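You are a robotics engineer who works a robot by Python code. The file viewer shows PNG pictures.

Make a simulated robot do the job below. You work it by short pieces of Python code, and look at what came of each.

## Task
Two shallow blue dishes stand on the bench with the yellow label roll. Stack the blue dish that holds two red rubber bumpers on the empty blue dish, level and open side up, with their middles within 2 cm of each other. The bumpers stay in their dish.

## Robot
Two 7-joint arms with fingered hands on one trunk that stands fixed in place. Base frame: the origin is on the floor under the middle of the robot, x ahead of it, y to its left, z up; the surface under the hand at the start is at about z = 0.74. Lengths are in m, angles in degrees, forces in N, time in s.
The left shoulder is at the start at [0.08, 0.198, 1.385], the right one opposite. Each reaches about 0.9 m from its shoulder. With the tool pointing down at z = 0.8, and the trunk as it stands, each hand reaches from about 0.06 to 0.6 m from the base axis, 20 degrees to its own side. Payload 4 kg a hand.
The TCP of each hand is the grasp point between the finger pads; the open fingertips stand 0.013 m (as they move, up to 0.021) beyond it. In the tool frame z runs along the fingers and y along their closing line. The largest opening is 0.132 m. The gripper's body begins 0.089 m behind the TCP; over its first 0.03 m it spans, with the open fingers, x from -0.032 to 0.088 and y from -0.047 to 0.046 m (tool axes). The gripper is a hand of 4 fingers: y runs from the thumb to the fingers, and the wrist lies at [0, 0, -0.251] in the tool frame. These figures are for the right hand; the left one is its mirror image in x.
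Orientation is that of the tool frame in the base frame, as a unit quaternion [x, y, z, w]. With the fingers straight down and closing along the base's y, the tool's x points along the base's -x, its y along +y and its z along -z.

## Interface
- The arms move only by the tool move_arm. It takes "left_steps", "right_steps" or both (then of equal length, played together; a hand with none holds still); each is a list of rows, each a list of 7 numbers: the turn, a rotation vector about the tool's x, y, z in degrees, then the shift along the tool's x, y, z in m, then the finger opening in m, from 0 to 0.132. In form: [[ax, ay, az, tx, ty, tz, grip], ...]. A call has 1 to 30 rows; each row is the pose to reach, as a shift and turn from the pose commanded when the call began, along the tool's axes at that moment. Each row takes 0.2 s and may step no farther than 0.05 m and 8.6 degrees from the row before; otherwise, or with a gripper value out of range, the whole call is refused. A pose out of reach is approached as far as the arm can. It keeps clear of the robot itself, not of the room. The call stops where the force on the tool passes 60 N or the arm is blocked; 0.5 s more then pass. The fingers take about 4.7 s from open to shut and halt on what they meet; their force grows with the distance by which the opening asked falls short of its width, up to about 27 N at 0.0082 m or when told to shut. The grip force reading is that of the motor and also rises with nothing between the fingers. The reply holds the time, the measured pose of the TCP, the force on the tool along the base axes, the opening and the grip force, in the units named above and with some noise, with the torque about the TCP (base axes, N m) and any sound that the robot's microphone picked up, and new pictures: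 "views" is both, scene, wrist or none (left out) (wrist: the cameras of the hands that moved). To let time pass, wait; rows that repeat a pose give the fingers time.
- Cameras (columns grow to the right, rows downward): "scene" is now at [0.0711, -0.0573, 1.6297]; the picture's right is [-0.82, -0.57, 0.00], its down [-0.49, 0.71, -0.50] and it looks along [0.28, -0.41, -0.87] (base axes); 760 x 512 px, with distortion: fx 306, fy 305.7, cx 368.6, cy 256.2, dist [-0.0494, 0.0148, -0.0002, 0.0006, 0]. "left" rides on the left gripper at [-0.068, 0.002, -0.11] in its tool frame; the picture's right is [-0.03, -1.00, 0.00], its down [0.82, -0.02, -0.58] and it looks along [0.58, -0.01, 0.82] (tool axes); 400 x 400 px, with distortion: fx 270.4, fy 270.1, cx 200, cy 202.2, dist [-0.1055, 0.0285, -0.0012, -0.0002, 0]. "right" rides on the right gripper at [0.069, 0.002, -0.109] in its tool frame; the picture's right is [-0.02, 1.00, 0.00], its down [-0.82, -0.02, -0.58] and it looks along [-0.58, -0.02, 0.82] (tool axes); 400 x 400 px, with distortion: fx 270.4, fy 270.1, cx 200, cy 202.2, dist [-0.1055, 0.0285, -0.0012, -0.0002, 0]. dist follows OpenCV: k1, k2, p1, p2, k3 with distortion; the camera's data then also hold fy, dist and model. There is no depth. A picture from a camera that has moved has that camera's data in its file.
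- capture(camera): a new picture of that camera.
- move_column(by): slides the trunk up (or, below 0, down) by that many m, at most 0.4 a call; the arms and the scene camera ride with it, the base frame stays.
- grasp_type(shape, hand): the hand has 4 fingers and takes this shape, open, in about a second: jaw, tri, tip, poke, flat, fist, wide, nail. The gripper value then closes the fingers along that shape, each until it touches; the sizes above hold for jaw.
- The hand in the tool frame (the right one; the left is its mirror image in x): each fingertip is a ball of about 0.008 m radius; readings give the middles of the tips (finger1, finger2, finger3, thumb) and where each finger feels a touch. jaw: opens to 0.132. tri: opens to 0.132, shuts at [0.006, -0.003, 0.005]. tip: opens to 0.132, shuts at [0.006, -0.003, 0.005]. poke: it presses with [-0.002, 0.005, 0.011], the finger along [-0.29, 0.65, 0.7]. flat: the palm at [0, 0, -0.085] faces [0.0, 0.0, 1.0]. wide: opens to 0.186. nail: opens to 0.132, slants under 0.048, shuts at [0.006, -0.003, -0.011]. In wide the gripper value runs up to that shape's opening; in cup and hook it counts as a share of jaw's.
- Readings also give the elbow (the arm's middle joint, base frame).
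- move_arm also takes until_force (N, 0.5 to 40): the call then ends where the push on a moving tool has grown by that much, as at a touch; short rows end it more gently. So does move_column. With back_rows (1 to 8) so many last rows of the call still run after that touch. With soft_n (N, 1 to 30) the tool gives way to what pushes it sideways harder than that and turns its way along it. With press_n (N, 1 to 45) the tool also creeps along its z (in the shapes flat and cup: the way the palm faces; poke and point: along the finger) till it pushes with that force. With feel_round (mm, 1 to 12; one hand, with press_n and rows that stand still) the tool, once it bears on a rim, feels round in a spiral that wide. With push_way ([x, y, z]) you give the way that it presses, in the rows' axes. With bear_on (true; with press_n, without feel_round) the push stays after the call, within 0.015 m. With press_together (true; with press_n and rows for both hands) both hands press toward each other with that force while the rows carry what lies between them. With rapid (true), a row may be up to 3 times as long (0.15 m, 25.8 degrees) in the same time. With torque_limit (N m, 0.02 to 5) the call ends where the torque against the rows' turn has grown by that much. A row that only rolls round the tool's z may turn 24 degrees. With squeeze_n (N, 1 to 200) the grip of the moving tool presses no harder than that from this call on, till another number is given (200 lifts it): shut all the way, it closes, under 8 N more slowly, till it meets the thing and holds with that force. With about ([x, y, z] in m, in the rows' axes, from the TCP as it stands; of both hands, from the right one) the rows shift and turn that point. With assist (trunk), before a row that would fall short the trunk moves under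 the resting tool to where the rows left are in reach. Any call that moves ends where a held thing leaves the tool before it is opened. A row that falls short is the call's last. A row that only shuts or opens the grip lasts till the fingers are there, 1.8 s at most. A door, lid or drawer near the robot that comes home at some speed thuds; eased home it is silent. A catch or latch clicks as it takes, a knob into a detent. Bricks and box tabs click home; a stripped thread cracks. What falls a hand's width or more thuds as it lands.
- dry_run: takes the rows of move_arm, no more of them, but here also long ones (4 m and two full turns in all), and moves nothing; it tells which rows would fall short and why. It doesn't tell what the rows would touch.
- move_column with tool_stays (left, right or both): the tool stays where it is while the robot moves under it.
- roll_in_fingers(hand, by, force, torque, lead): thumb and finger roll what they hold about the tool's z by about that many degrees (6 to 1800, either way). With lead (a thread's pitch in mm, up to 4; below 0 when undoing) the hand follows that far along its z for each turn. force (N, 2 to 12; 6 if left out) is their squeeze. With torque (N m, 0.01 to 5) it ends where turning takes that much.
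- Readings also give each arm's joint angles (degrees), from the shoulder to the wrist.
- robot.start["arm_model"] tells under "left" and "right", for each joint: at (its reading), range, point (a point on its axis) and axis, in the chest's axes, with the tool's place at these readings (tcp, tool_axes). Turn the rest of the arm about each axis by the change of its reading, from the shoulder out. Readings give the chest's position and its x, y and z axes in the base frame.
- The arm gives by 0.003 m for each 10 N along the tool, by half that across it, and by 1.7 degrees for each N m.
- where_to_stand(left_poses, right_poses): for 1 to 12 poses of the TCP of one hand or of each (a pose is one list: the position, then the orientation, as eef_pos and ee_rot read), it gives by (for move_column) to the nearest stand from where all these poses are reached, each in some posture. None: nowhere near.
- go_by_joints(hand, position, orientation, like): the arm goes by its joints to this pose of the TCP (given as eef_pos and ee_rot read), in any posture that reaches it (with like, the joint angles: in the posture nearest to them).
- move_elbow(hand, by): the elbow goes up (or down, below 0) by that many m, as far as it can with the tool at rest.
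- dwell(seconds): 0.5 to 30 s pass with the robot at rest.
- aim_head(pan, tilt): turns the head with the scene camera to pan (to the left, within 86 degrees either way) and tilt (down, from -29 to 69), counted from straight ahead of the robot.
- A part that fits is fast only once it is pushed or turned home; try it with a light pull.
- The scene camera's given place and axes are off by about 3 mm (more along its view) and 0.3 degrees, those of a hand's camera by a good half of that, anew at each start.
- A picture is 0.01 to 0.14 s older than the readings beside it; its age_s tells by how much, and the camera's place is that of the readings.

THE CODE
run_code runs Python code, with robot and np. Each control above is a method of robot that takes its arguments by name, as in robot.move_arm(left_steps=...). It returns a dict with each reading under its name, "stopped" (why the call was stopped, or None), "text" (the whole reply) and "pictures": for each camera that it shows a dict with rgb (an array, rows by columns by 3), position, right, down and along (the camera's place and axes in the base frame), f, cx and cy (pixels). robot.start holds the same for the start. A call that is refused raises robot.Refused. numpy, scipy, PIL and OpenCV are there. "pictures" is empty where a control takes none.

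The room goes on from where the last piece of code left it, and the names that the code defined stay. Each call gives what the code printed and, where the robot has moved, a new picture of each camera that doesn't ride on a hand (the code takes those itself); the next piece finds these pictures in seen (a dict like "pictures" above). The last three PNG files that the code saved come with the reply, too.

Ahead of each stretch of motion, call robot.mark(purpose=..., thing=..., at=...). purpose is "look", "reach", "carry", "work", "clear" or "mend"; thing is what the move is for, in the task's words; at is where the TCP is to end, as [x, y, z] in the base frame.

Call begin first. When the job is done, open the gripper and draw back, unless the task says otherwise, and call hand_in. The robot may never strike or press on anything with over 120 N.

Request:
begin()

```text
The code runs in /workdir/runs/start0.
time: 0.0
left_eef_pos: [0.6266, -0.1033, 1.0513]
left_ee_rot: [0.001, 1.0, -0.001, -0.001]
left_ft_force: [-1.0, -0.7, -0.6]
left_moment: [-0.01, 0.01, 0.0]
left_finger_gap: 0.1321
left_finger_force: 0.0
left_shape: jaw
left_fingertips: [[-0.0171, 0.0734, 0.0048], [0.0179, 0.0739, 0.0053], [0.0183, -0.0738, 0.0048], [-0.0193, -0.0742, 0.0048]]
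left_joint angles: [-28.8, 75.0, -22.7, 51.6, 132.6, 130.6, -108.5]
left_elbow: [0.3568, 0.0455, 1.2675]
right_eef_pos: [0.1734, -0.4735, 0.9448]
right_ee_rot: [0.0, 1.0, 0.001, -0.001]
right_ft_force: [0.3, 0.4, 0.5]
right_moment: [0.01, -0.01, -0.01]
right_finger_gap: 0.1322
right_finger_force: 0.1
right_shape: jaw
right_fingertips: [[0.0186, 0.0747, 0.0043], [-0.0179, 0.0739, 0.0053], [-0.0178, -0.0742, 0.0052], [0.0186, -0.0745, 0.0052]]
right_joint angles: [71.8, -42.1, 67.3, 85.3, 123.8, 143.1, -38.1]
right_elbow: [0.0769, -0.1897, 1.1226]
trunk travel left (down, up): [-0.795, 0.045]
chest position: [0.0027, -0.0012, 1.3854]
chest axes: [[1.0, 0.0004, -0.0021], [-0.0004, 1.0, 0.0014], [0.0021, -0.0014, 1.0]]
head pan, tilt: [-55.6, 59.9]
at 0 s; pictures: scene
```

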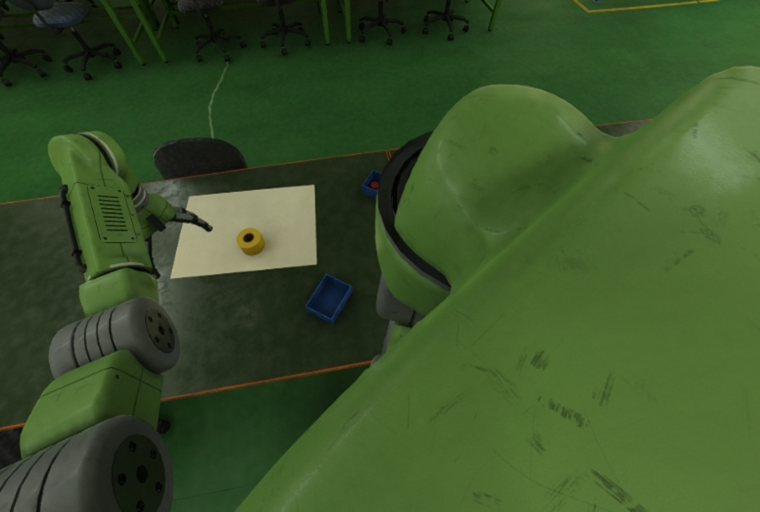

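```python
from PIL import Image
import cv2
print(robot.start.keys())
print(robot.start['arm_model'])
for c in ['scene','left','right']:
    r=robot.capture(camera=c)
    p=r['pictures'][c]
    print(c,{k:v for k,v in p.items() if k!='rgb'})
    globals()['p_'+c]=p
    im=Image.fromarray(p['rgb']); im=im.resize((im.width*2,im.height*2),Image.LANCZOS); im.save(c+'.png')
```

```text
dict_keys(['stopped', 'text', 'time', 'left_eef_pos', 'left_ee_rot', 'left_ft_force', 'left_moment', 'left_finger_gap', 'left_finger_force', 'left_shape', 'left_fingertips', 'left_joint angles', 'left_elbow', 'right_eef_pos', 'right_ee_rot', 'right_ft_force', 'right_moment', 'right_finger_gap', 'right_finger_force', 'right_shape', 'right_fingertips', 'right_joint angles', 'right_elbow', 'trunk travel left (down, up)', 'chest position', 'chest axes', 'head pan, tilt', 'pictures', 'arm_model'])
{'left': {'at': [-28.83, 74.97, -22.73, 51.56, 132.64, 130.56, -108.52], 'range': [[-107.0, 107.0], [-66.0, 124.0], [-26.0, 95.0], [2.0, 147.0], [-164.0, 164.0], [-164.0, 164.0], [-172.0, 172.0]], 'point': [[0.0769, 0.1996, 0.1001], [0.0771, 0.1995, 0.0], [0.2193, 0.1212, -0.0431], [0.3551, 0.0465, -0.1171], [0.4458, -0.0034, -0.1285], [0.6222, -0.1005, -0.0785], [0.6224, -0.1007, -0.1485]], 'axis': [[-0.0021, 0.0014, 1.0], [-0.4822, -0.8761, 0.0002], [-0.4822, -0.8761, 0.0002], [-0.4822, -0.8761, 0.0002], [-0.8503, 0.4679, -0.241], [-0.2769, 0.8221, 0.4975], [-0.003, 0.0022, 1.0]], 'slides': [False, False, False, False, False, False, False], 'tcp': [0.6229, -0.1011, -0.3298], 'tool_axes': [[-1.0, -0.0005, -0.003], [-0.0004, 1.0, -0.0022], [0.003, -0.0022, -1.0]]}, 'right': {'at': [71.81, -42.13, 67.33, 85.28, 123.78, 143.07, -38.07], 'range': [[-107.0, 107.0], [-66.0, 124.0], [-26.0, 95.0], [2.0, 147.0],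 [-164.0, 164.0], [-164.0, 164.0], [-172.0, 172.0]], 'point': [[0.0769, -0.1954, 0.1006], [0.0771, -0.1956, 0.0006], [0.0422, -0.0887, -0.1242], [0.075, -0.1878, -0.2606], [0.1075, -0.2867, -0.26], [0.168, -0.4712, -0.187], [0.1682, -0.4714, -0.257]], 'axis': [[0.0021, -0.0014, -1.0], [-0.9501, -0.3121, -0.0015], [-0.9501, -0.3121, -0.0015], [-0.9501, -0.3121, -0.0015], [0.2916, -0.8895, 0.3518], [0.6833, -0.5349, -0.4971], [0.0031, -0.0018, -1.0]], 'slides': [False, False, False, False, False, False, False], 'tcp': [0.1688, -0.4717, -0.4383], 'tool_axes': [[-1.0, 0.0, -0.0031], [0.0, 1.0, -0.0018], [0.0031, -0.0018, -1.0]]}}
scene {'position': array([ 0.0711, -0.0573,  1.6297]), 'right': array([-0.8247, -0.5656,  0.0009]), 'down': array([-0.4906,  0.7145, -0.4988]), 'along': array([ 0.2815, -0.4118, -0.8667]), 'f': 306.0, 'cx': 368.6, 'cy': 256.2, 'fy': 305.7, 'dist': array([-0.0494,  0.0148, -0.0002,  0.0006,  0.    ]), 'model': 'radial', 'age_s': 0.028}
left {'position': array([ 0.6965, -0.1022,  1.1613]), 'right': array([ 0.0259, -0.9997,  0.0015]), 'down': array([-0.8154, -0.0202,  0.5785]), 'along': array([-0.5783, -0.0161, -0.8157]), 'f': 270.4, 'cx': 200.0, 'cy': 202.2, 'fy': 270.1, 'dist': array([-0.1055,  0.0285, -0.0012, -0.0002,  0.    ]), 'model': 'radial', 'age_s': 0.024}
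right {'position': array([ 0.1045, -0.4738,  1.0527]), 'right': array([2.570e-02, 9.997e-01, 6.000e-04]), 'down': array([ 0.8167, -0.0214,  0.5767]), 'along': array([ 0.5765, -0.0143, -0.817 ]), 'f': 270.4, 'cx': 200.0, 'cy': 202.2, 'fy': 270.1, 'dist': array([-0.1055,  0.0285, -0.0012, -0.0002,  0.    ]), 'model': 'radial', 'age_s': 0.015}
at 0 s; pictures: scene.png, left.png, right.png
```

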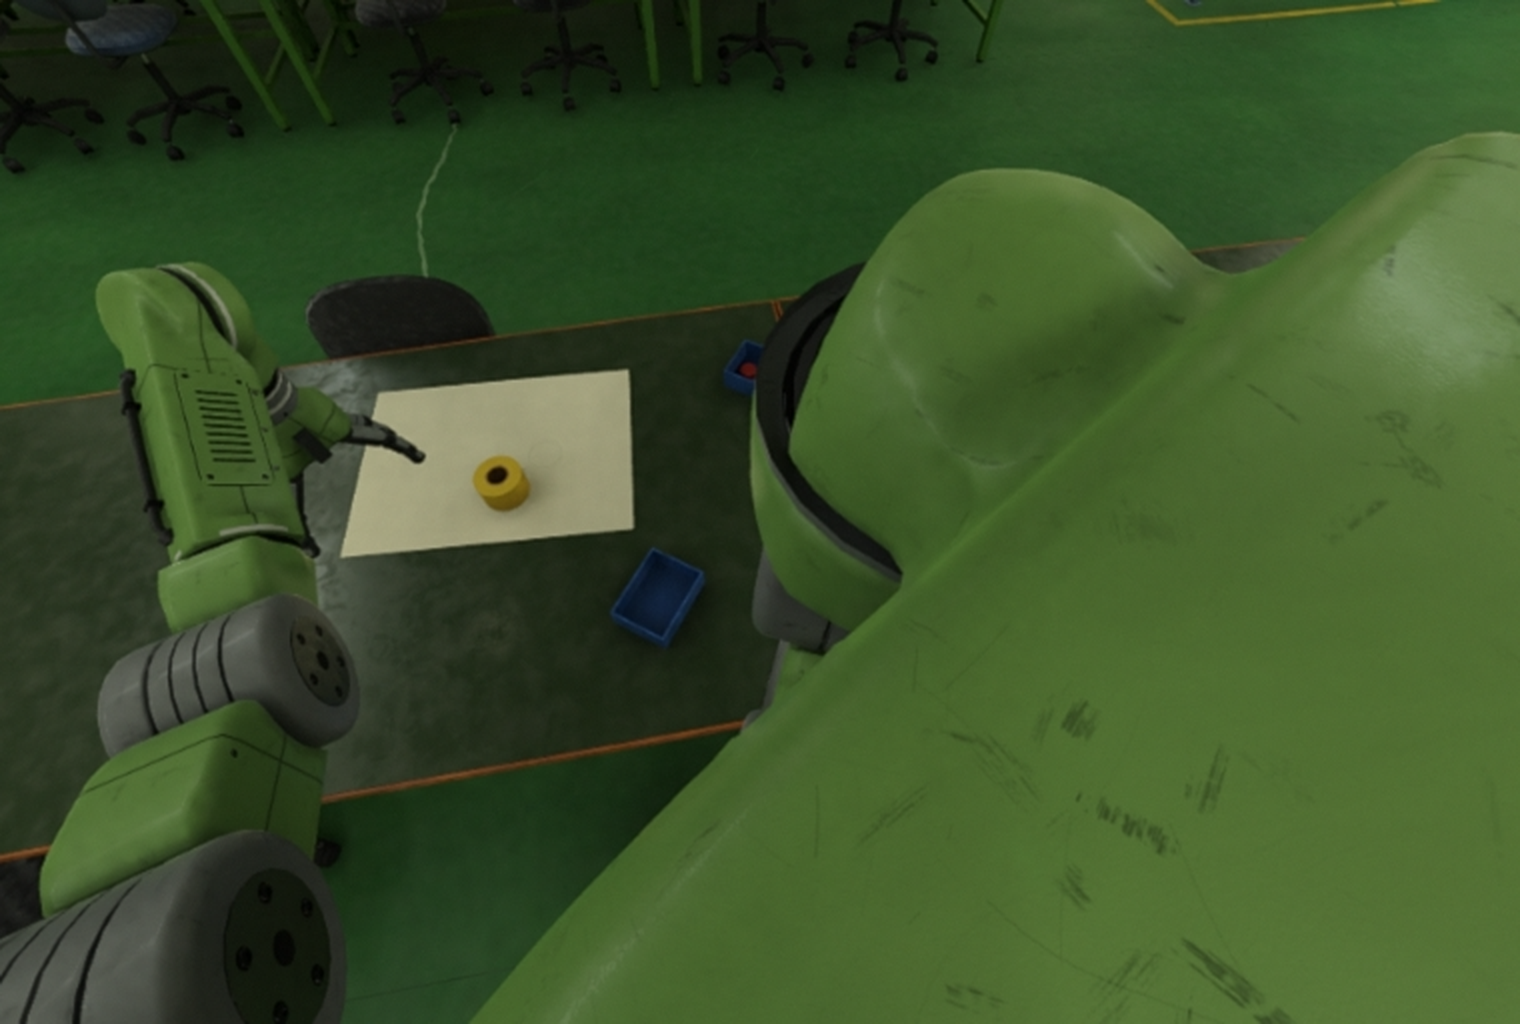

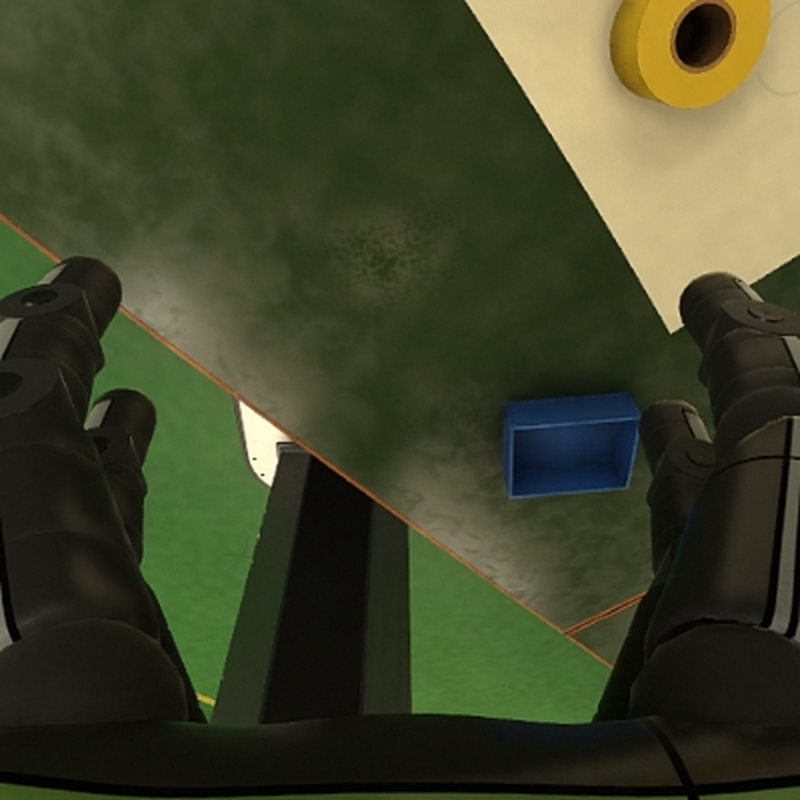

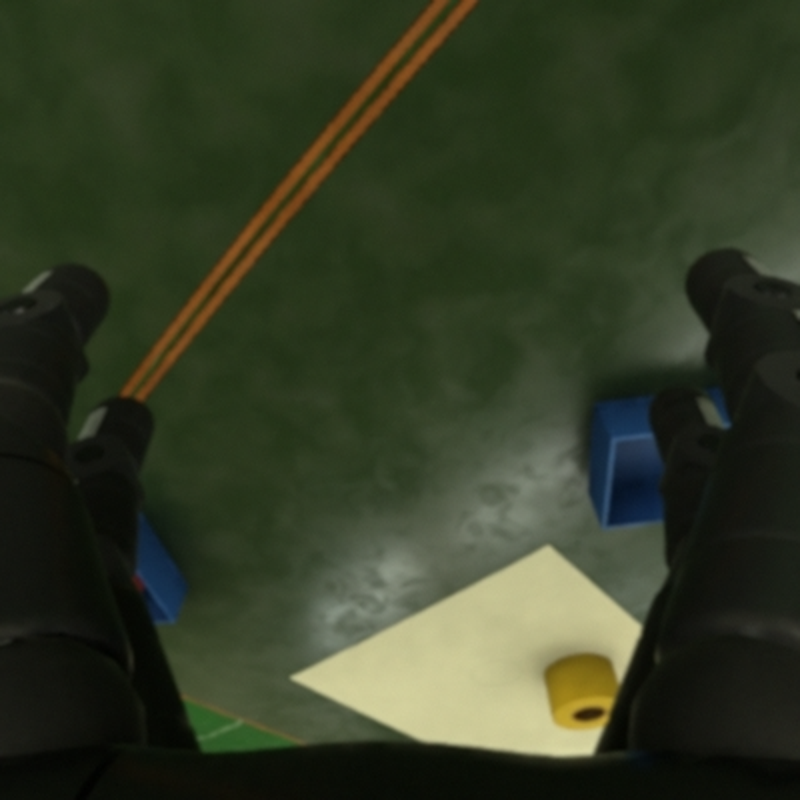

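```python
from scipy.spatial.transform import Rotation as Rot
def ray(p,u,v):
    K=np.array([[p['f'],0,p['cx']],[0,p['fy'],p['cy']],[0,0,1]])
    n=cv2.undistortPointsIter(np.array([[[u,v]]],float),K,np.array(p['dist']),None,None,(3,100,1e-9))[0,0]
    d=n[0]*np.array(p['right'])+n[1]*np.array(p['down'])+np.array(p['along'])
    return np.array(p['position']),d/np.linalg.norm(d)
def onz(p,u,v,z):
    o,d=ray(p,u,v); return o+d*(z-o[2])/d[2]
def proj(p,X):
    X=np.atleast_2d(X)-np.array(p['position'])
    c=np.stack([X@np.array(p['right']),X@np.array(p['down']),X@np.array(p['along'])],1)
    K=np.array([[p['f'],0,p['cx']],[0,p['fy'],p['cy']],[0,0,1]])
    return cv2.projectPoints(c,np.zeros(3),np.zeros(3),K,np.array(p['dist']))[0][:,0]
def tri(obs):
    A=np.zeros((3,3));b=np.zeros(3)
    for p,u,v in obs:
        o,d=ray(p,u,v);M=np.eye(3)-np.outer(d,d);A+=M;b+=M@o
    X=np.linalg.solve(A,b)
    return X,[np.round(proj(p,X)[0]-[u,v],1) for p,u,v in obs]
from PIL import ImageDraw
def crop(p,box,s,name,gain=1.0,pts=None,grid=10):
    a=np.clip(255*(p['rgb']/255.)**(1/gain),0,255).astype(np.uint8)
    im=Image.fromarray(a).crop(box).resize(((box[2]-box[0])*s,(box[3]-box[1])*s),Image.BICUBIC)
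    d=ImageDraw.Draw(im)
    for x in range((box[0]//grid+1)*grid,box[2],grid):
        X=(x-box[0]+.5)*s; d.line([X,0,X,8],fill='white'); d.text((X+2,8),str(x),fill='white')
    for y in range((box[1]//grid+1)*grid,box[3],grid):
        Y=(y-box[1]+.5)*s; d.line([0,Y,8,Y],fill='white'); d.text((10,Y-5),str(y),fill='white')
    if pts is not None:
        for q in pts:
            X=(q[0]-box[0]+.5)*s;Y=(q[1]-box[1]+.5)*s; d.ellipse([X-2,Y-2,X+2,Y+2],fill='magenta')
    im.save(name)
crop(p_scene,(295,262,365,332),14,'a.png',1.5)
crop(p_scene,(345,160,395,210),18,'b.png',1.5)
crop(p_left,(240,180,330,260),11,'c.png',1.5)
```

```text
at 0 s; pictures: a.png, b.png, c.png
```

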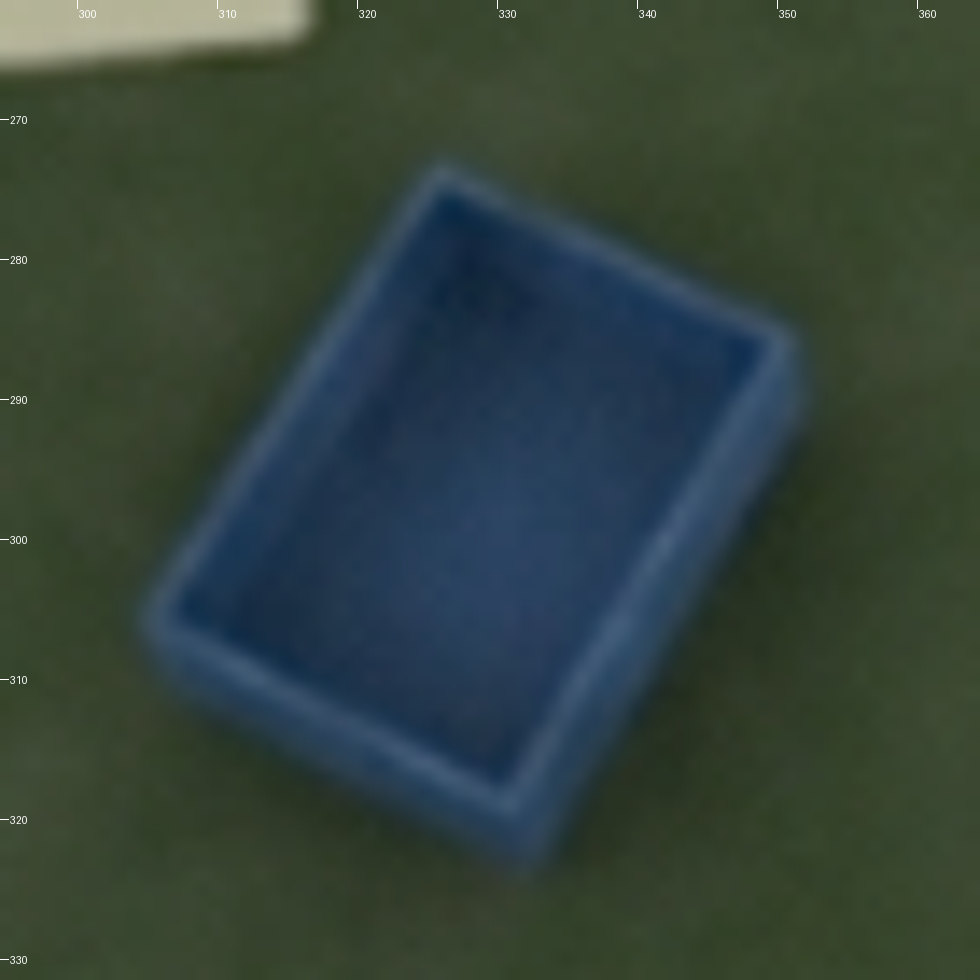

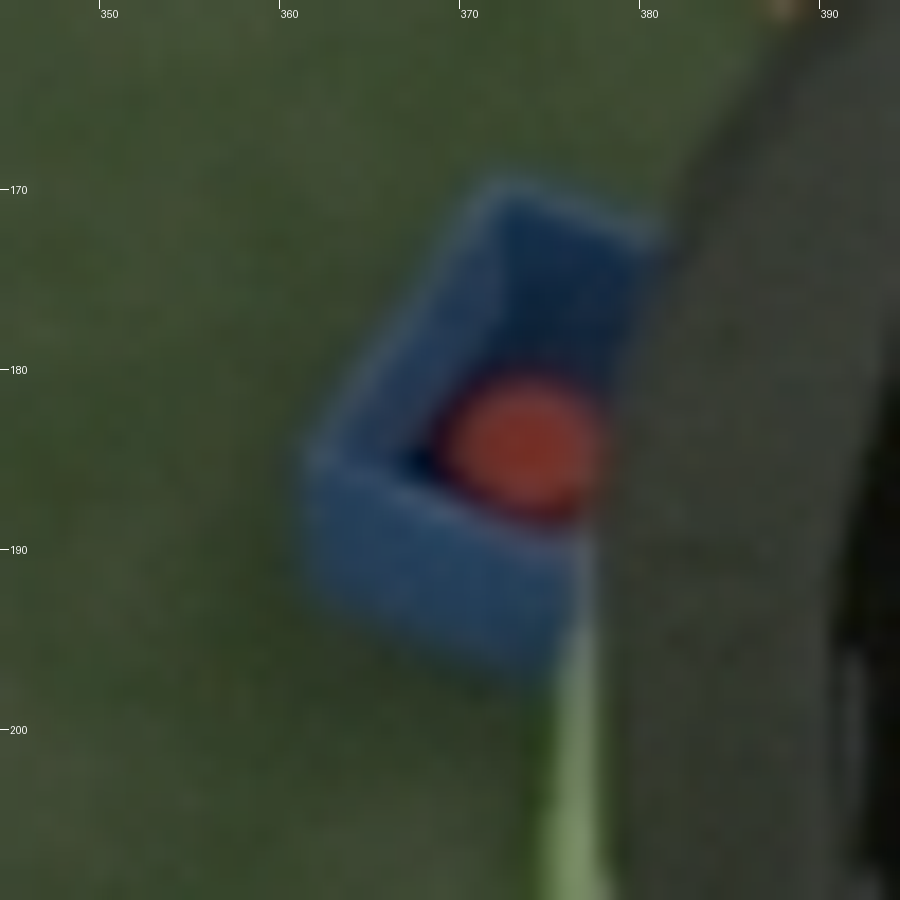

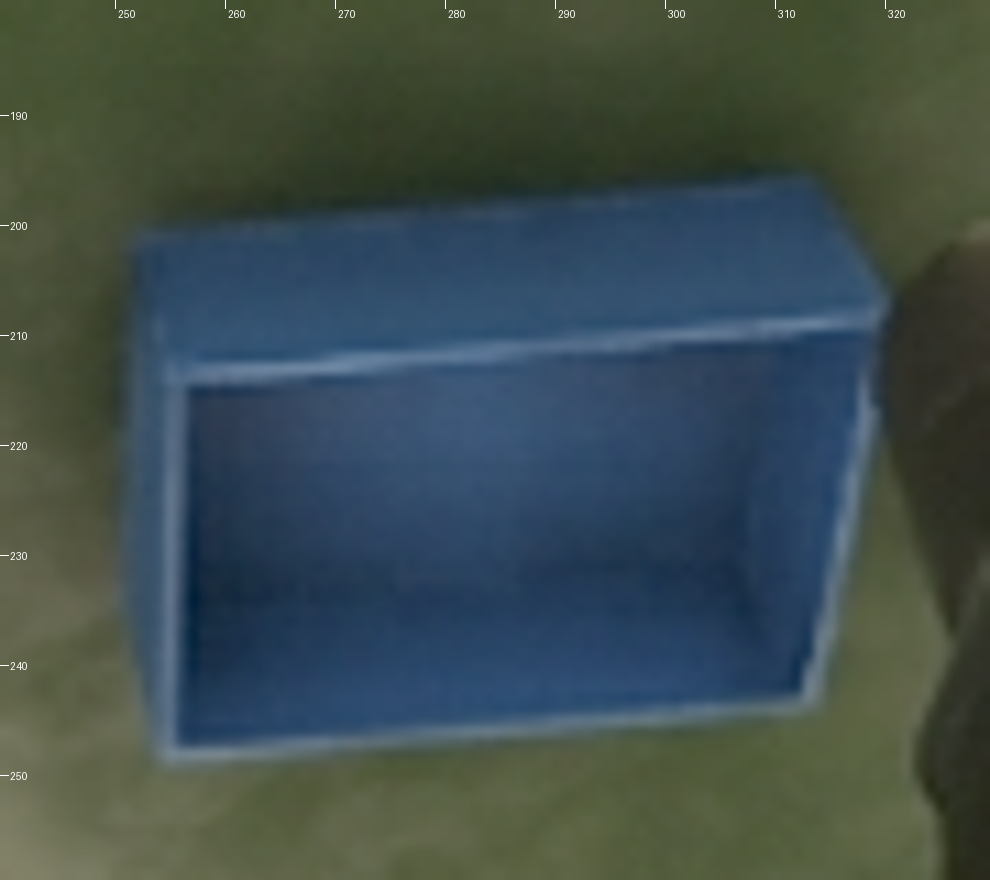

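```python
np.set_printoptions(precision=4,suppress=True)
S=[(326.07,274),(350.6,285.8),(331.07,319),(305.7,305.9)]
L=[(319.5,208.3),(313.1,243.4),(254.8,248.2),(255.5,213.7)]
E=[]
for s,l in zip(S,L):
    X,e=tri([(p_scene,*s),(p_left,*l)]);E.append(X);print(X,e)
E=np.array(E);print(E.mean(0),[np.linalg.norm(E[i]-E[(i+1)%4]) for i in range(4)])
print('paper',tri([(p_scene,316.7,263.8),(p_left,335,167),(p_right,274,272)]))
for z in [0.74,0.75]:
  print(onz(p_left,252,200.7,z),onz(p_left,313,195.5,z))
for uv in [(372.3,169.7),(362.3,184.8),(380.5,172.8),(376.5,190)]:
    print(onz(p_scene,*uv,E[:,2].mean()))
print('roll',onz(p_scene,250,243,0.75))
crop(p_right,(50,240,120,325),11,'a.png',1.8)
crop(p_right,(280,180,370,275),10,'b.png',1.8)
```

```text
[ 0.418  -0.3291  0.7806] [array([-0.5,  1.3]), array([2.5, 0.2])]
[ 0.3319 -0.3403  0.7814] [array([-0.4,  1.1]), array([1.9, 0.2])]
[ 0.3173 -0.2245  0.781 ] [array([-0.6,  1. ]), array([1.7, 0.2])]
[ 0.4033 -0.2135  0.7804] [array([-0.7,  1.1]), array([2. , 0.2])]
[ 0.3676 -0.2769  0.7808] [np.float64(0.0868844467289811), np.float64(0.11667095686905946), np.float64(0.08670245566393871), np.float64(0.1165926003612995)]
paper (array([ 0.4817, -0.3537,  0.7407]), [array([-0.1,  1.5]), array([ 1.7, -0. ]), array([-0.7,  1.1])])
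[ 0.4038 -0.2098  0.74  ] [ 0.4188 -0.3263  0.74  ]
[ 0.4107 -0.2072  0.75  ] [ 0.4254 -0.321   0.75  ]
[ 0.5521 -0.785   0.7808]
[ 0.5391 -0.6996  0.7808]
[ 0.5172 -0.7891  0.7808]
[ 0.4815 -0.7081  0.7808]
roll [ 0.7215 -0.2882  0.75  ]
at 0 s; pictures: a.png, b.png
```

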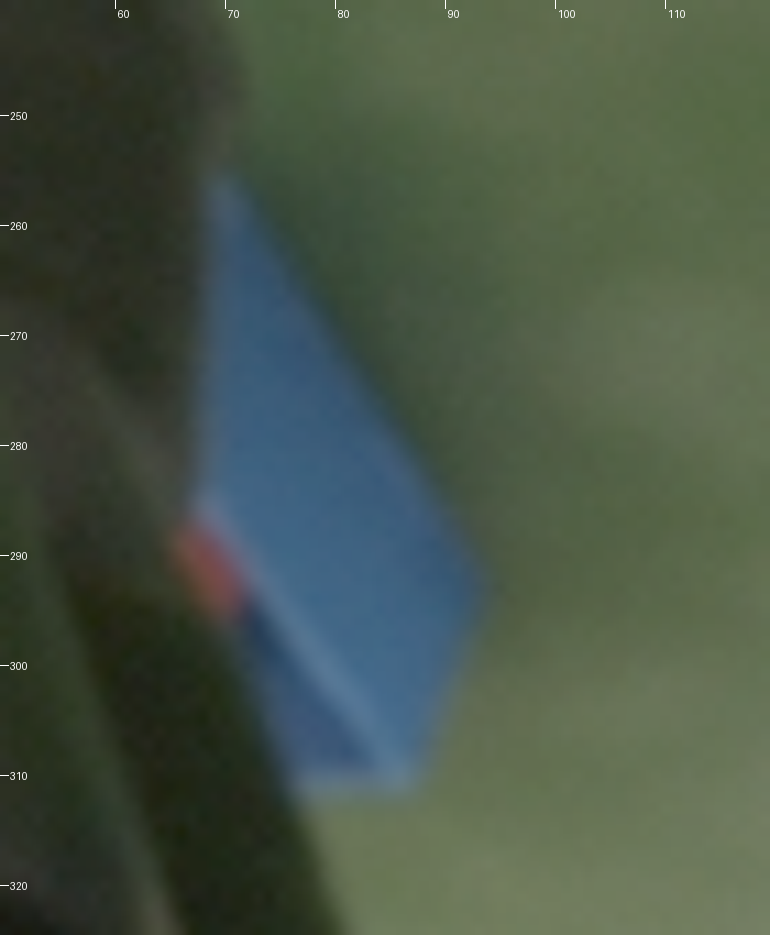

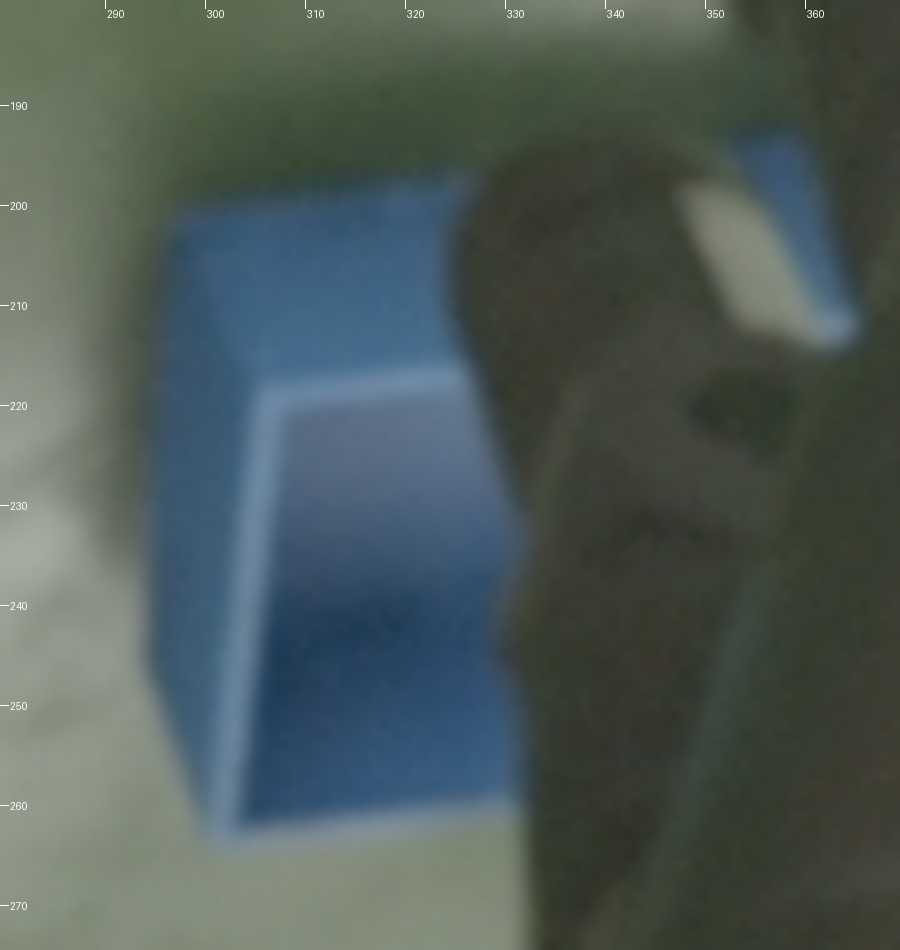

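```python
print(onz(p_right,93.7,293,.74),onz(p_right,69.8,255,.74),onz(p_right,86.5,310.5,.78))
print([onz(p_right,*q,.78) for q in [(306,219),(301.5,263),(363,212.5)]])
print('edge',onz(p_scene,370,362,.74),onz(p_scene,165,399,.74),onz(p_scene,385,150,.74))
def Rdown(yaw,tilt=None):
    R=Rot.from_euler('z',yaw,degrees=True)*Rot.from_quat([0,1,0,0])
    return R
def pose(p,R): return list(map(float,p))+list(map(float,R.as_quat()))
G=np.array([0.488,-0.751,0.77]);P=np.array([0.368,-0.277,0.81])
Rg=Rdown(8.4)
for ps in [[pose(G,Rg)],[pose(G,Rg),pose(G+[0,0,.1],Rg),pose(P,Rg),pose(P+[0,0,.12],Rg)]]:
    print(robot.where_to_stand(right_poses=ps)['text'])
```

```text
[ 0.5344 -0.6896  0.74  ] [ 0.4293 -0.703   0.74  ] [ 0.5321 -0.6902  0.78  ]
[array([ 0.3277, -0.3399,  0.78  ]), array([ 0.4132, -0.3287,  0.78  ]), array([ 0.3194, -0.2638,  0.78  ])]
edge [ 0.1626 -0.1989  0.74  ] [0.5618 0.1993 0.74  ] [ 0.596  -0.9464  0.74  ]
by: None
by: None
at 0 s; pictures: scene
```

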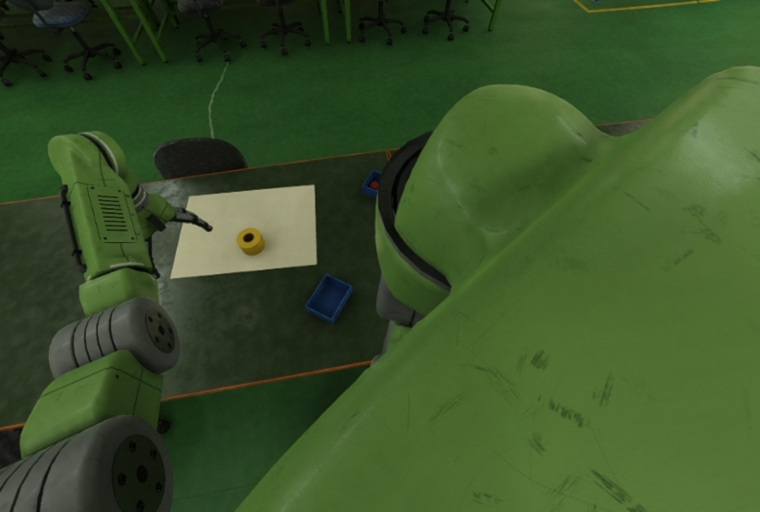

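```python
def Rtool(yaw,tilt):
    # tilt>0: fingers lean toward the tool's +x (camera side up)
    return Rdown(yaw)*Rot.from_euler('y',tilt,degrees=True)
G=np.array([0.485,-0.745,0.772])
for yaw,sg in [(98,1),(-82,-1),(8,-1),(188,1)]:
    for t in [15,20,25,30,35,45]:
        R=Rtool(yaw,sg*t)
        a=robot.where_to_stand(right_poses=[pose(G,R)])['text']
        b=robot.where_to_stand(right_poses=[pose(G,R),pose(G+[0,0,.09],R),pose(P,R),pose(P+[0,0,.1],R)])['text']
        print(yaw,t,R.apply([0,0,1]),a,b)
```

```text
98 15 [ 0.036  -0.2563 -0.9659] by: None by: None
98 20 [ 0.0476 -0.3387 -0.9397] by: -0.3 by: None
98 25 [ 0.0588 -0.4185 -0.9063] by: -0.4 by: None
98 30 [ 0.0696 -0.4951 -0.866 ] by: -0.4 by: None
98 35 [ 0.0798 -0.568  -0.8192] by: -0.4 by: None
98 45 [ 0.0984 -0.7002 -0.7071] by: -0.4 by: -0.2
-82 15 [ 0.036  -0.2563 -0.9659] by: None by: None
-82 20 [ 0.0476 -0.3387 -0.9397] by: -0.3 by: None
-82 25 [ 0.0588 -0.4185 -0.9063] by: -0.4 by: None
-82 30 [ 0.0696 -0.4951 -0.866 ] by: -0.4 by: None
-82 35 [ 0.0798 -0.568  -0.8192] by: -0.4 by: None
-82 45 [ 0.0984 -0.7002 -0.7071] by: -0.4 by: -0.2
8 15 [ 0.2563  0.036  -0.9659] by: None by: None
8 20 [ 0.3387  0.0476 -0.9397] by: None by: None
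8 25 [ 0.4185  0.0588 -0.9063] by: None by: None
8 30 [ 0.4951  0.0696 -0.866 ] by: None by: None
8 35 [ 0.568   0.0798 -0.8192] by: None by: None
8 45 [ 0.7002  0.0984 -0.7071] by: None by: None
188 15 [ 0.2563  0.036  -0.9659] by: None by: None
188 20 [ 0.3387  0.0476 -0.9397] by: None by: None
188 25 [ 0.4185  0.0588 -0.9063] by: None by: None
188 30 [ 0.4951  0.0696 -0.866 ] by: None by: None
188 35 [ 0.568   0.0798 -0.8192] by: None by: None
188 45 [ 0.7002  0.0984 -0.7071] by: None by: None
at 0 s; pictures: scene
```

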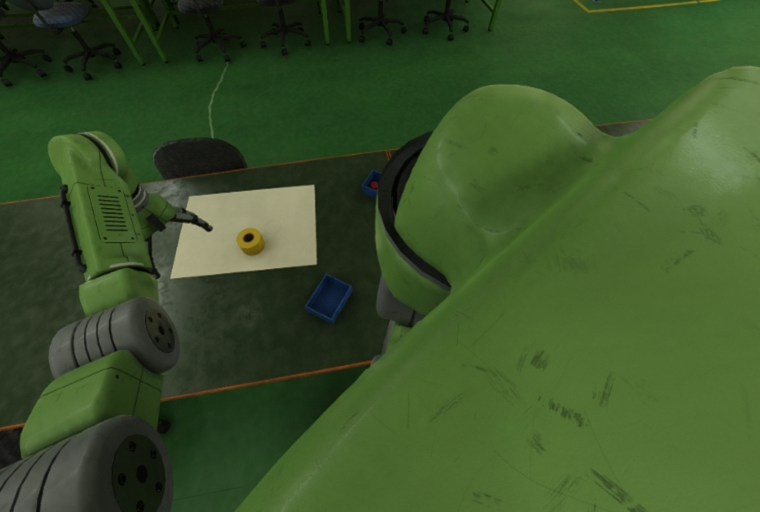

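```python
from scipy.optimize import least_squares
AM=robot.start['arm_model']
C0=np.array(robot.start['chest position']);CA=np.array(robot.start['chest axes']).T
def fk(q,dz=0,side='right'):
    m=AM[side];R=np.eye(3);t=np.zeros(3);pts=[]
    for i in range(7):
        p=np.array(m['point'][i]);a=np.array(m['axis'][i]);a/=np.linalg.norm(a)
        pts.append(R@p+t)
        Ri=Rot.from_rotvec(a*np.radians(q[i]-m['at'][i])).as_matrix()
        t=t+R@(p-Ri@p);R=R@Ri
    tcp=R@np.array(m['tcp'])+t;TR=R@np.array(m['tool_axes']).T
    c=C0+[0,0,dz]
    return CA@tcp+c,Rot.from_matrix(CA@TR),np.array(pts)@CA.T+c
rng=np.array(AM['right']['range']);q0=np.array(AM['right']['at'])
def ik(p,R,dz,qi,w=2e-5):
    def f(q):
        a,b,_=fk(q,dz)
        return np.r_[a-p,0.3*(b*R.inv()).as_rotvec(),w*(q-qi)]
    s=least_squares(f,np.clip(qi,rng[:,0]+2.1,rng[:,1]-2.1),bounds=(rng[:,0]+2,rng[:,1]-2),x_scale=50,max_nfev=60)
    return s.x,np.linalg.norm(s.fun[:6])
print(fk(q0)[0],fk(q0)[2])
np.set_printoptions(precision=3,suppress=True,linewidth=200)
for dz in [-.15,-.2,-.25,-.3]:
  for t in [30,35,40,45]:
    q,e=ik(G,Rtool(98,t),dz,np.array([45,50,0,30,124,100,-110.]))
    s=f'{dz} {t} G {q.round()} {e:.4f}'
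    for yaw in [98,120,188]:
        q2,e2=ik(P,Rtool(yaw,t),dz,np.array([0,-30,60,80,124,120,-110.]))
        s+=f' | {yaw} {q2.round()} {e2:.3f} ez {fk(q2,dz)[2][3][2]:.2f}'
    print(s)
```

```text
[ 0.1708 -0.4722  0.9461] [[ 0.0799 -0.1967  1.4856]
 [ 0.0799 -0.1968  1.3856]
 [ 0.0447 -0.0897  1.261 ]
 [ 0.0772 -0.1886  1.1244]
 [ 0.1098 -0.2875  1.1248]
 [ 0.1705 -0.4721  1.1974]
 [ 0.1705 -0.4722  1.1274]]
-0.15 30 G [ 48.  47.  -0.  42. 140.  76. -73.] 0.0000 | 98 [ -9. -40.  57.  93.  96. 138. -62.] 0.000 ez 0.96 | 120 [ -7. -47.  52. 105. 112. 119. -70.] 0.000 ez 0.96 | 188 [  31.  -36.   24.  128.  162.  111. -161.] 0.000 ez 0.93
-0.15 35 G [ 47.  42.   1.  47. 137.  73. -69.] 0.0000 | 98 [-13. -40.  56.  92.  91. 137. -59.] 0.000 ez 0.96 | 120 [-12. -47.  50. 106. 108. 116. -64.] 0.000 ez 0.96 | 188 [  31.  -21.   -5.  145.  162.  113. -160.] 0.016 ez 0.91
-0.15 40 G [ 45.  38.   1.  51. 134.  70. -65.] 0.0000 | 98 [-17. -39.  55.  90.  86. 138. -56.] 0.000 ez 0.95 | 120 [-16. -48.  48. 106. 104. 114. -58.] 0.000 ez 0.95 | 188 [  28.  -23.   -3.  145.  162.  109. -156.] 0.039 ez 0.91
-0.15 45 G [ 44.  36.   1.  53. 131.  66. -60.] 0.0000 | 98 [-20. -39.  54.  88.  81. 138. -54.] 0.000 ez 0.95 | 120 [-20. -48.  46. 105.  99. 113. -53.] 0.000 ez 0.95 | 188 [  22.  -27.   -1.  145.  162.   99. -146.] 0.060 ez 0.92
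-0.2 30 G [ 48.  44.   5.  49. 137.  87. -80.] 0.0000 | 98 [ -9. -46.  70.  91.  88. 147. -72.] 0.000 ez 0.93 | 120 [ -7. -49.  60. 107. 105. 130. -80.] 0.000 ez 0.92 | 188 [  31.  -55.   56.  116.  161.  113. -161.] 0.000 ez 0.92
-0.2 35 G [ 47.  40.   6.  54. 135.  84. -77.] 0.0000 | 98 [-13. -45.  68.  90.  83. 146. -69.] 0.000 ez 0.93 | 120 [-12. -49.  57. 109. 101. 127. -74.] 0.000 ez 0.91 | 188 [  35.  -31.   16.  140.  162.  120. -165.] 0.000 ez 0.87
-0.2 40 G [ 45.  36.   6.  57. 133.  80. -73.] 0.0000 | 98 [-17. -44.  67.  89.  78. 146. -67.] 0.000 ez 0.92 | 120 [-16. -49.  54. 109.  98. 124. -69.] 0.000 ez 0.91 | 188 [  34.  -26.    8.  145.  162.  120. -164.] 0.021 ez 0.86
-0.2 45 G [ 44.  33.   6.  60. 130.  75. -69.] 0.0000 | 98 [-20. -43.  65.  87.  73. 146. -64.] 0.000 ez 0.92 | 120 [-20. -50.  52. 109.  93. 122. -64.] 0.000 ez 0.91 | 188 [  32.  -27.   10.  145.  162.  117. -160.] 0.044 ez 0.86
-0.25 30 G [ 48.  43.  10.  53. 134.  97. -86.] 0.0000 | 98 [ -9. -53.  87.  85.  82. 153. -79.] 0.000 ez 0.91 | 120 [ -7. -53.  72. 105.  97. 140. -90.] 0.000 ez 0.89 | 188 [  31.  -56.   64.  117.  155.  125. -165.] 0.000 ez 0.88
-0.25 35 G [ 47.  39.  10.  58. 132.  93. -83.] 0.0000 | 98 [-13. -52.  84.  85.  77. 153. -77.] 0.000 ez 0.91 | 120 [-12. -53.  67. 108.  94. 136. -85.] 0.000 ez 0.88 | 188 [  35.  -54.   56.  123.  162.  120. -165.] 0.000 ez 0.87
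-0.25 40 G [ 45.  36.  10.  62. 130.  89. -80.] 0.0000 | 98 [-17. -51.  82.  85.  72. 153. -75.] 0.000 ez 0.90 | 120 [-16. -52.  64. 110.  90. 133. -80.] 0.000 ez 0.87 | 188 [  38.  -29.   19.  145.  162.  129. -168.] 0.002 ez 0.82
-0.25 45 G [ 44.  33.  10.  65. 129.  84. -76.] 0.0000 | 98 [-20. -50.  80.  84.  67. 152. -73.] 0.000 ez 0.90 | 120 [-20. -52.  60. 111.  87. 131. -75.] 0.000 ez 0.87 | 188 [  38.  -29.   19.  145.  162.  129. -167.] 0.025 ez 0.82
-0.3 30 G [ 48.  44.  14.  54. 130. 105. -92.] 0.0000 | 98 [ -9. -55.  93.  86.  73. 162. -90.] 0.012 ez 0.88 | 120 [ -7. -59.  87. 101.  90. 148. -98.] 0.000 ez 0.87 | 188 [  31.  -60.   77.  114.  148.  136. -170.] 0.000 ez 0.85
-0.3 35 G [ 47.  40.  14.  59. 129. 102. -89.] 0.0000 | 98 [-13. -55.  93.  84.  67. 162. -89.] 0.007 ez 0.88 | 120 [-12. -58.  82. 104.  87. 144. -94.] 0.000 ez 0.86 | 188 [  35.  -57.   68.  121.  156.  131. -169.] 0.000 ez 0.84
-0.3 40 G [ 45.  36.  14.  64. 128.  97. -86.] 0.0000 | 98 [-17. -55.  93.  82.  62. 162. -87.] 0.002 ez 0.88 | 120 [-16. -57.  77. 107.  83. 142. -90.] 0.000 ez 0.85 | 188 [  39.  -50.   55.  130.  162.  130. -169.] 0.000 ez 0.81
-0.3 45 G [ 44.  33.  14.  67. 126.  92. -83.] 0.0000 | 98 [-20. -55.  93.  80.  58. 160. -84.] 0.000 ez 0.88 | 120 [-20. -55.  72. 109.  80. 139. -86.] 0.000 ez 0.84 | 188 [  41.  -31.   29.  145.  162.  136. -170.] 0.006 ez 0.77
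at 0 s; pictures: none, as the robot has not moved
```

```python
for t in [30,35]:
  for dz in [.1,.15,.2]:
    up=np.array([0,0,dz])
    s=f't{t} dz{dz} G '+robot.where_to_stand(right_poses=[pose(G+up,Rtool(98,t))])['text']
    for yaw in [98,110,120,135,188]:
        s+=f' | {yaw} '+robot.where_to_stand(right_poses=[pose(P+up,Rtool(yaw,t)),pose(P+up+[0,0,.06],Rtool(yaw,t))])['text']
    print(s)
```

```text
t30 dz0.1 G by: -0.3 | 98 by: 0.0 | 110 by: 0.0 | 120 by: 0.0 | 135 by: 0.0 | 188 by: 0.0
t30 dz0.15 G by: -0.2 | 98 by: 0.0 | 110 by: 0.0 | 120 by: 0.0 | 135 by: 0.0 | 188 by: 0.0
t30 dz0.2 G by: -0.2 | 98 by: 0.0 | 110 by: 0.0 | 120 by: 0.0 | 135 by: 0.0 | 188 by: 0.0
t35 dz0.1 G by: -0.3 | 98 by: 0.0 | 110 by: 0.0 | 120 by: 0.0 | 135 by: 0.0 | 188 by: -0.1
t35 dz0.15 G by: -0.2 | 98 by: 0.0 | 110 by: 0.0 | 120 by: 0.0 | 135 by: 0.0 | 188 by: None
t35 dz0.2 G by: -0.2 | 98 by: 0.0 | 110 by: 0.0 | 120 by: 0.0 | 135 by: 0.0 | 188 by: 0.0
at 0 s; pictures: scene
```

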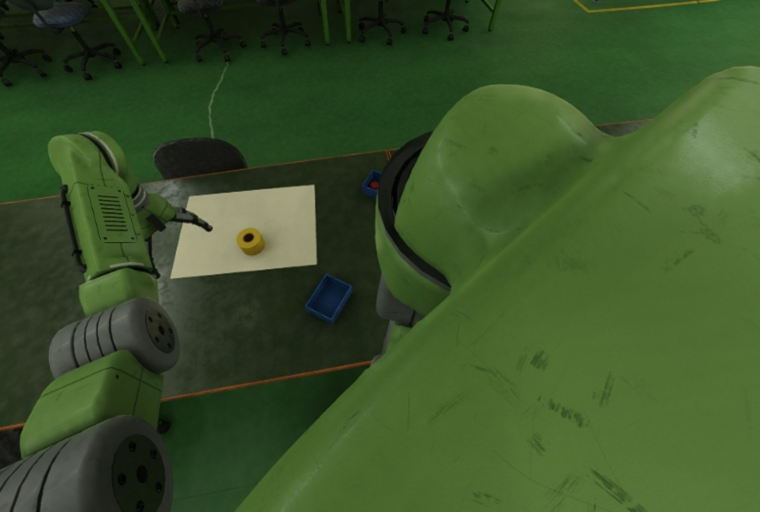

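```python
pl=dict(p_left);pl.update(position=np.array([-0.068,0.002,-0.11]))
RL=Rot.from_quat(robot.start['left_ee_rot'])
for k in ['right','down','along']: pl[k]=RL.inv().apply(p_left[k])
def onx(p,u,v,x):
    o,d=ray(p,u,v); return o+d*(x-o[0])/d[0]
for uv in [(382.5,157.5),(19,149),(0,192)]:
    print([onx(pl,*uv,x) for x in (-.026,-.028,-.03)])
for uv in [(350,228),(48,222)]:
    print([onx(pl,*uv,x) for x in (.01,.008,.006)])
tips=np.array(robot.start['left_fingertips'])
crop(p_left,(0,100,400,400),3,'a.png',2.2,pts=proj(pl,tips),grid=20)
crop(p_scene,(120,170,230,290),8,'b.png',1.8,pts=proj(p_scene,RL.apply(tips)+robot.start['left_eef_pos']))
```

```text
[array([-0.026, -0.071, -0.017]), array([-0.028, -0.067, -0.022]), array([-0.03 , -0.064, -0.026])]
[array([-0.026,  0.07 , -0.018]), array([-0.028,  0.067, -0.023]), array([-0.03 ,  0.063, -0.027])]
[array([-0.026,  0.059, -0.048]), array([-0.028,  0.056, -0.051]), array([-0.03 ,  0.053, -0.054])]
[array([ 0.01 , -0.07 , -0.018]), array([ 0.008, -0.068, -0.02 ]), array([ 0.006, -0.066, -0.022])]
[array([ 0.01 ,  0.069, -0.018]), array([ 0.008,  0.067, -0.02 ]), array([ 0.006,  0.066, -0.023])]
at 0 s; pictures: a.png, b.png
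```

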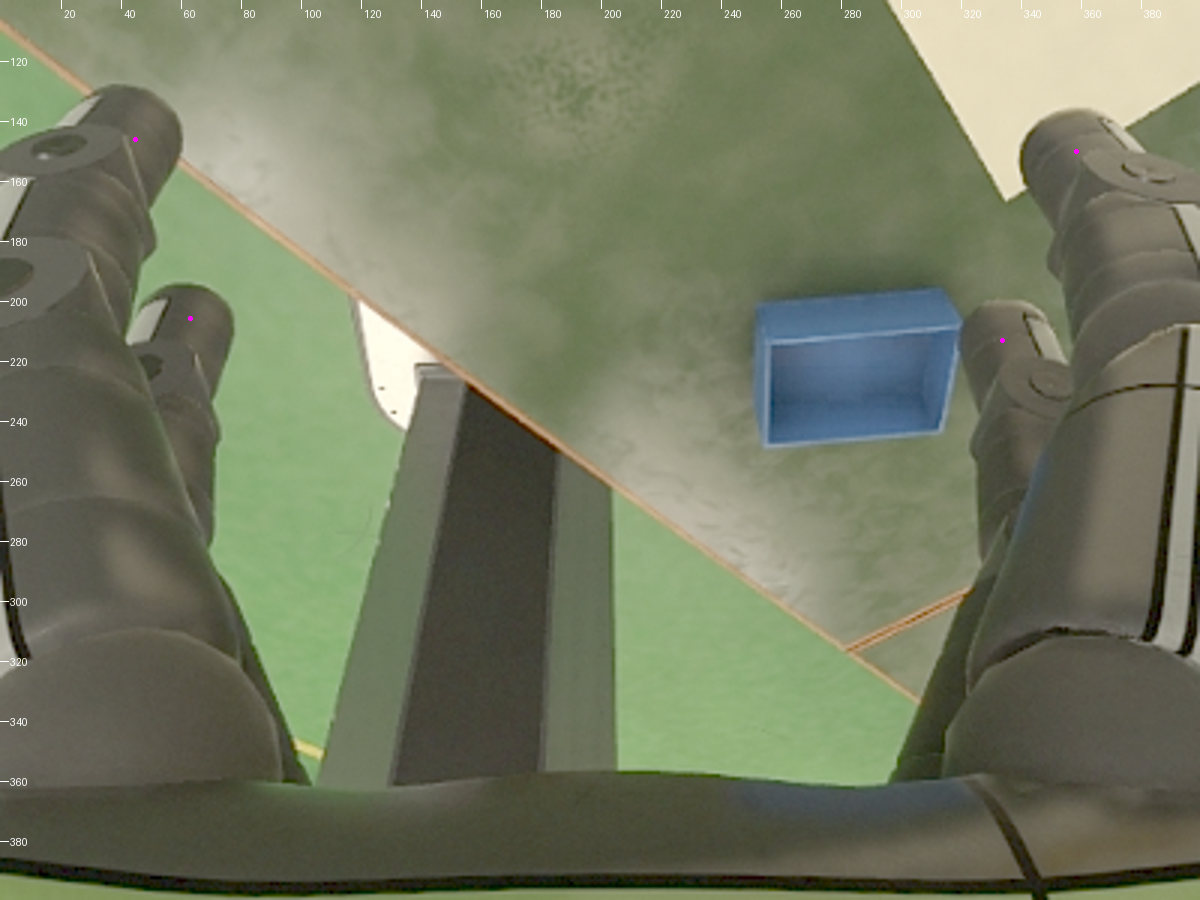

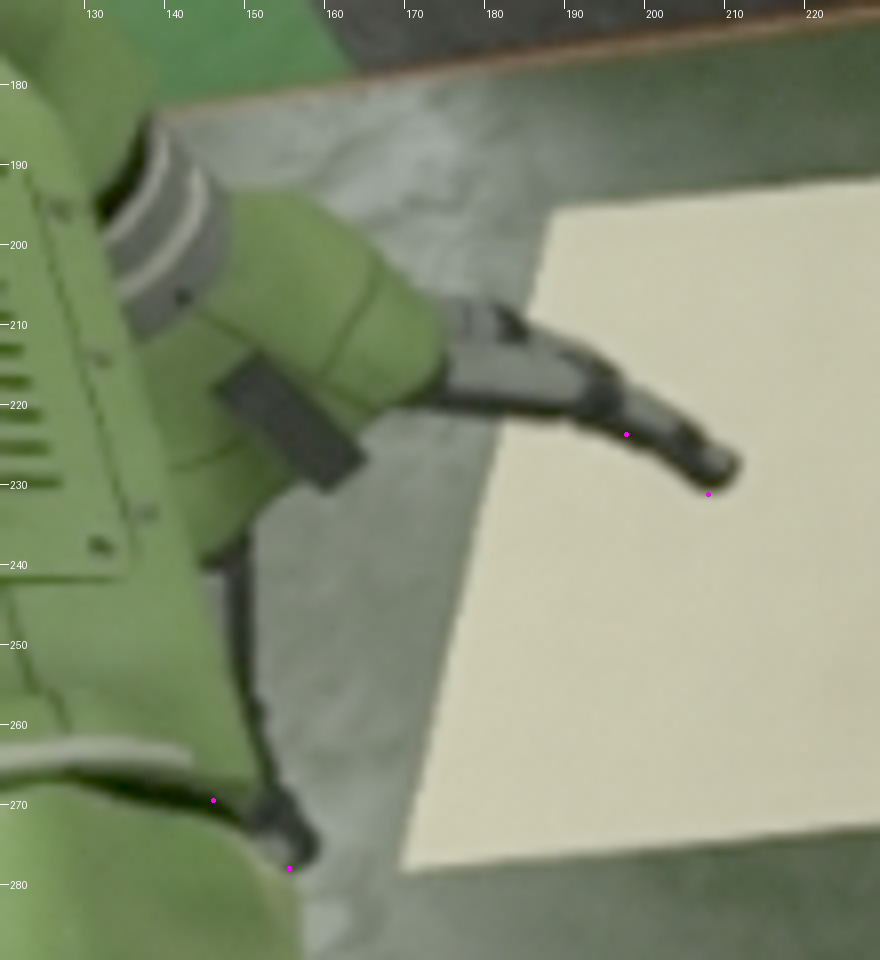

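```python
np.set_printoptions(precision=4,suppress=True,linewidth=200)
cur_p=np.array(robot.start['right_eef_pos']);cur_R=Rot.from_quat(robot.start['right_ee_rot'])
def row(p,R,g,p0=None,R0=None):
    p0=cur_p if p0 is None else p0;R0=cur_R if R0 is None else R0
    return [float(x) for x in np.r_[(R0.inv()*R).as_rotvec(degrees=True),R0.inv().apply(np.array(p)-p0),g]]
G=np.array([0.484,-0.749,0.770])
for t,dz in [(25,.2),(25,.25),(28,.18),(28,.22),(30,.15),(30,.2),(33,.17)]:
    up=np.array([0,0,dz]);R=Rtool(98,t)
    rows=[row(G+up+[0,0,.08],R,.132),row(G+up,R,.132),row(G+up+[0,0,.09],R,.132),row(P+up+[0,0,.05],R,.132),row(P+up,R,.132),row(P+up+[0,0,.1],R,.132)]
    print(t,dz,robot.dry_run(right_steps=rows)['text'],ik(G,R,-dz,np.array([45,50,0,30,124,100,-110.])))
```

```text
25 0.2 right hand would fall short: row 6 (row 6: joint 3, 6 at its end (1 is at the shoulder); short by 0.022 m and 0.0 degrees; no clear posture reaches the last pose from here; it does with the tool turned by [2.0, -13.0, 6.0] degrees about the base axes; with assist the robot looks for a place from which the rows are in reach)
right fingertips at the last pose, as now bent (base frame): [[0.295, -0.305, 1.114], [0.291, -0.273, 1.098], [0.437, -0.252, 1.099], [0.442, -0.285, 1.114]] (array([ 48.9722,  50.4527,   2.8438,  41.688 , 140.2922,  88.1663, -81.4527]), np.float64(4.37556729724091e-06))
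25 0.25 right hand would fall short: row 4, 5, 6 (row 4: the arm would meet the robot's body; short by 0.108 m and 0.0 degrees; no clear posture reaches the last pose from here; it does with the tool turned by [2.0, -13.0, 6.0] degrees about the base axes; with assist the robot looks for a place from which the rows are in reach)
right fingertips at the last pose, as now bent (base frame): [[0.295, -0.305, 1.164], [0.291, -0.273, 1.148], [0.437, -0.252, 1.149], [0.442, -0.284, 1.164]] (array([ 48.9718,  49.1328,   7.7836,  46.0911, 136.4696,  98.3587, -87.6138]), np.float64(3.3497793765273807e-06))
28 0.18 every row is in reach
right fingertips at the last pose, as now bent (base frame): [[0.295, -0.305, 1.095], [0.291, -0.274, 1.078], [0.437, -0.253, 1.078], [0.442, -0.284, 1.095]] (array([ 48.3416,  47.9513,   1.9597,  42.9786, 140.1456,  82.6825, -77.5838]), np.float64(5.276057947051614e-06))
28 0.22 right hand would fall short: row 6 (row 6: joint 3, 6 at its end (1 is at the shoulder); short by 0.036 m and 0.0 degrees; no clear posture reaches the last pose from here; it does with the tool turned by [2.0, -13.0, 7.0] degrees about the base axes; with assist the robot looks for a place from which the rows are in reach)
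right fingertips at the last pose, as now bent (base frame): [[0.295, -0.305, 1.135], [0.291, -0.273, 1.118], [0.437, -0.253, 1.118], [0.442, -0.284, 1.135]] (array([ 48.3412,  46.2275,   6.0605,  47.5694, 137.3954,  91.2547, -82.8928]), np.float64(4.164009055674458e-06))
30 0.15 every row is in reach
right fingertips at the last pose, as now bent (base frame): [[0.295, -0.305, 1.065], [0.291, -0.274, 1.047], [0.438, -0.253, 1.047], [0.442, -0.284, 1.066]] (array([ 47.9194,  48.2553,  -0.9092,  40.2475, 140.8728,  74.5412, -71.9944]), np.float64(8.040809422242908e-06))
30 0.2 right hand would fall short: row 6 (row 6: joint 3, 6 at its end (1 is at the shoulder); short by 0.013 m and 0.0 degrees; no clear posture reaches the last pose from here; it does with the tool turned by [2.0, -13.0, 8.0] degrees about the base axes; with assist the robot looks for a place from which the rows are in reach)
right fingertips at the last pose, as now bent (base frame): [[0.295, -0.305, 1.115], [0.291, -0.274, 1.097], [0.437, -0.253, 1.097], [0.442, -0.284, 1.116]] (array([ 47.9189,  44.784 ,   4.6804,  47.8381, 137.8513,  86.1443, -79.397 ]), np.float64(4.790086775276369e-06))
33 0.17 every row is in reach
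right fingertips at the last pose, as now bent (base frame): [[0.295, -0.305, 1.086], [0.291, -0.275, 1.067], [0.438, -0.254, 1.067], [0.442, -0.284, 1.086]] (array([ 47.2844,  43.4362,   2.265 ,  47.0506, 138.1172,  77.9426, -73.4967]), np.float64(6.071644355660117e-06))
at 0 s; pictures: scene
```

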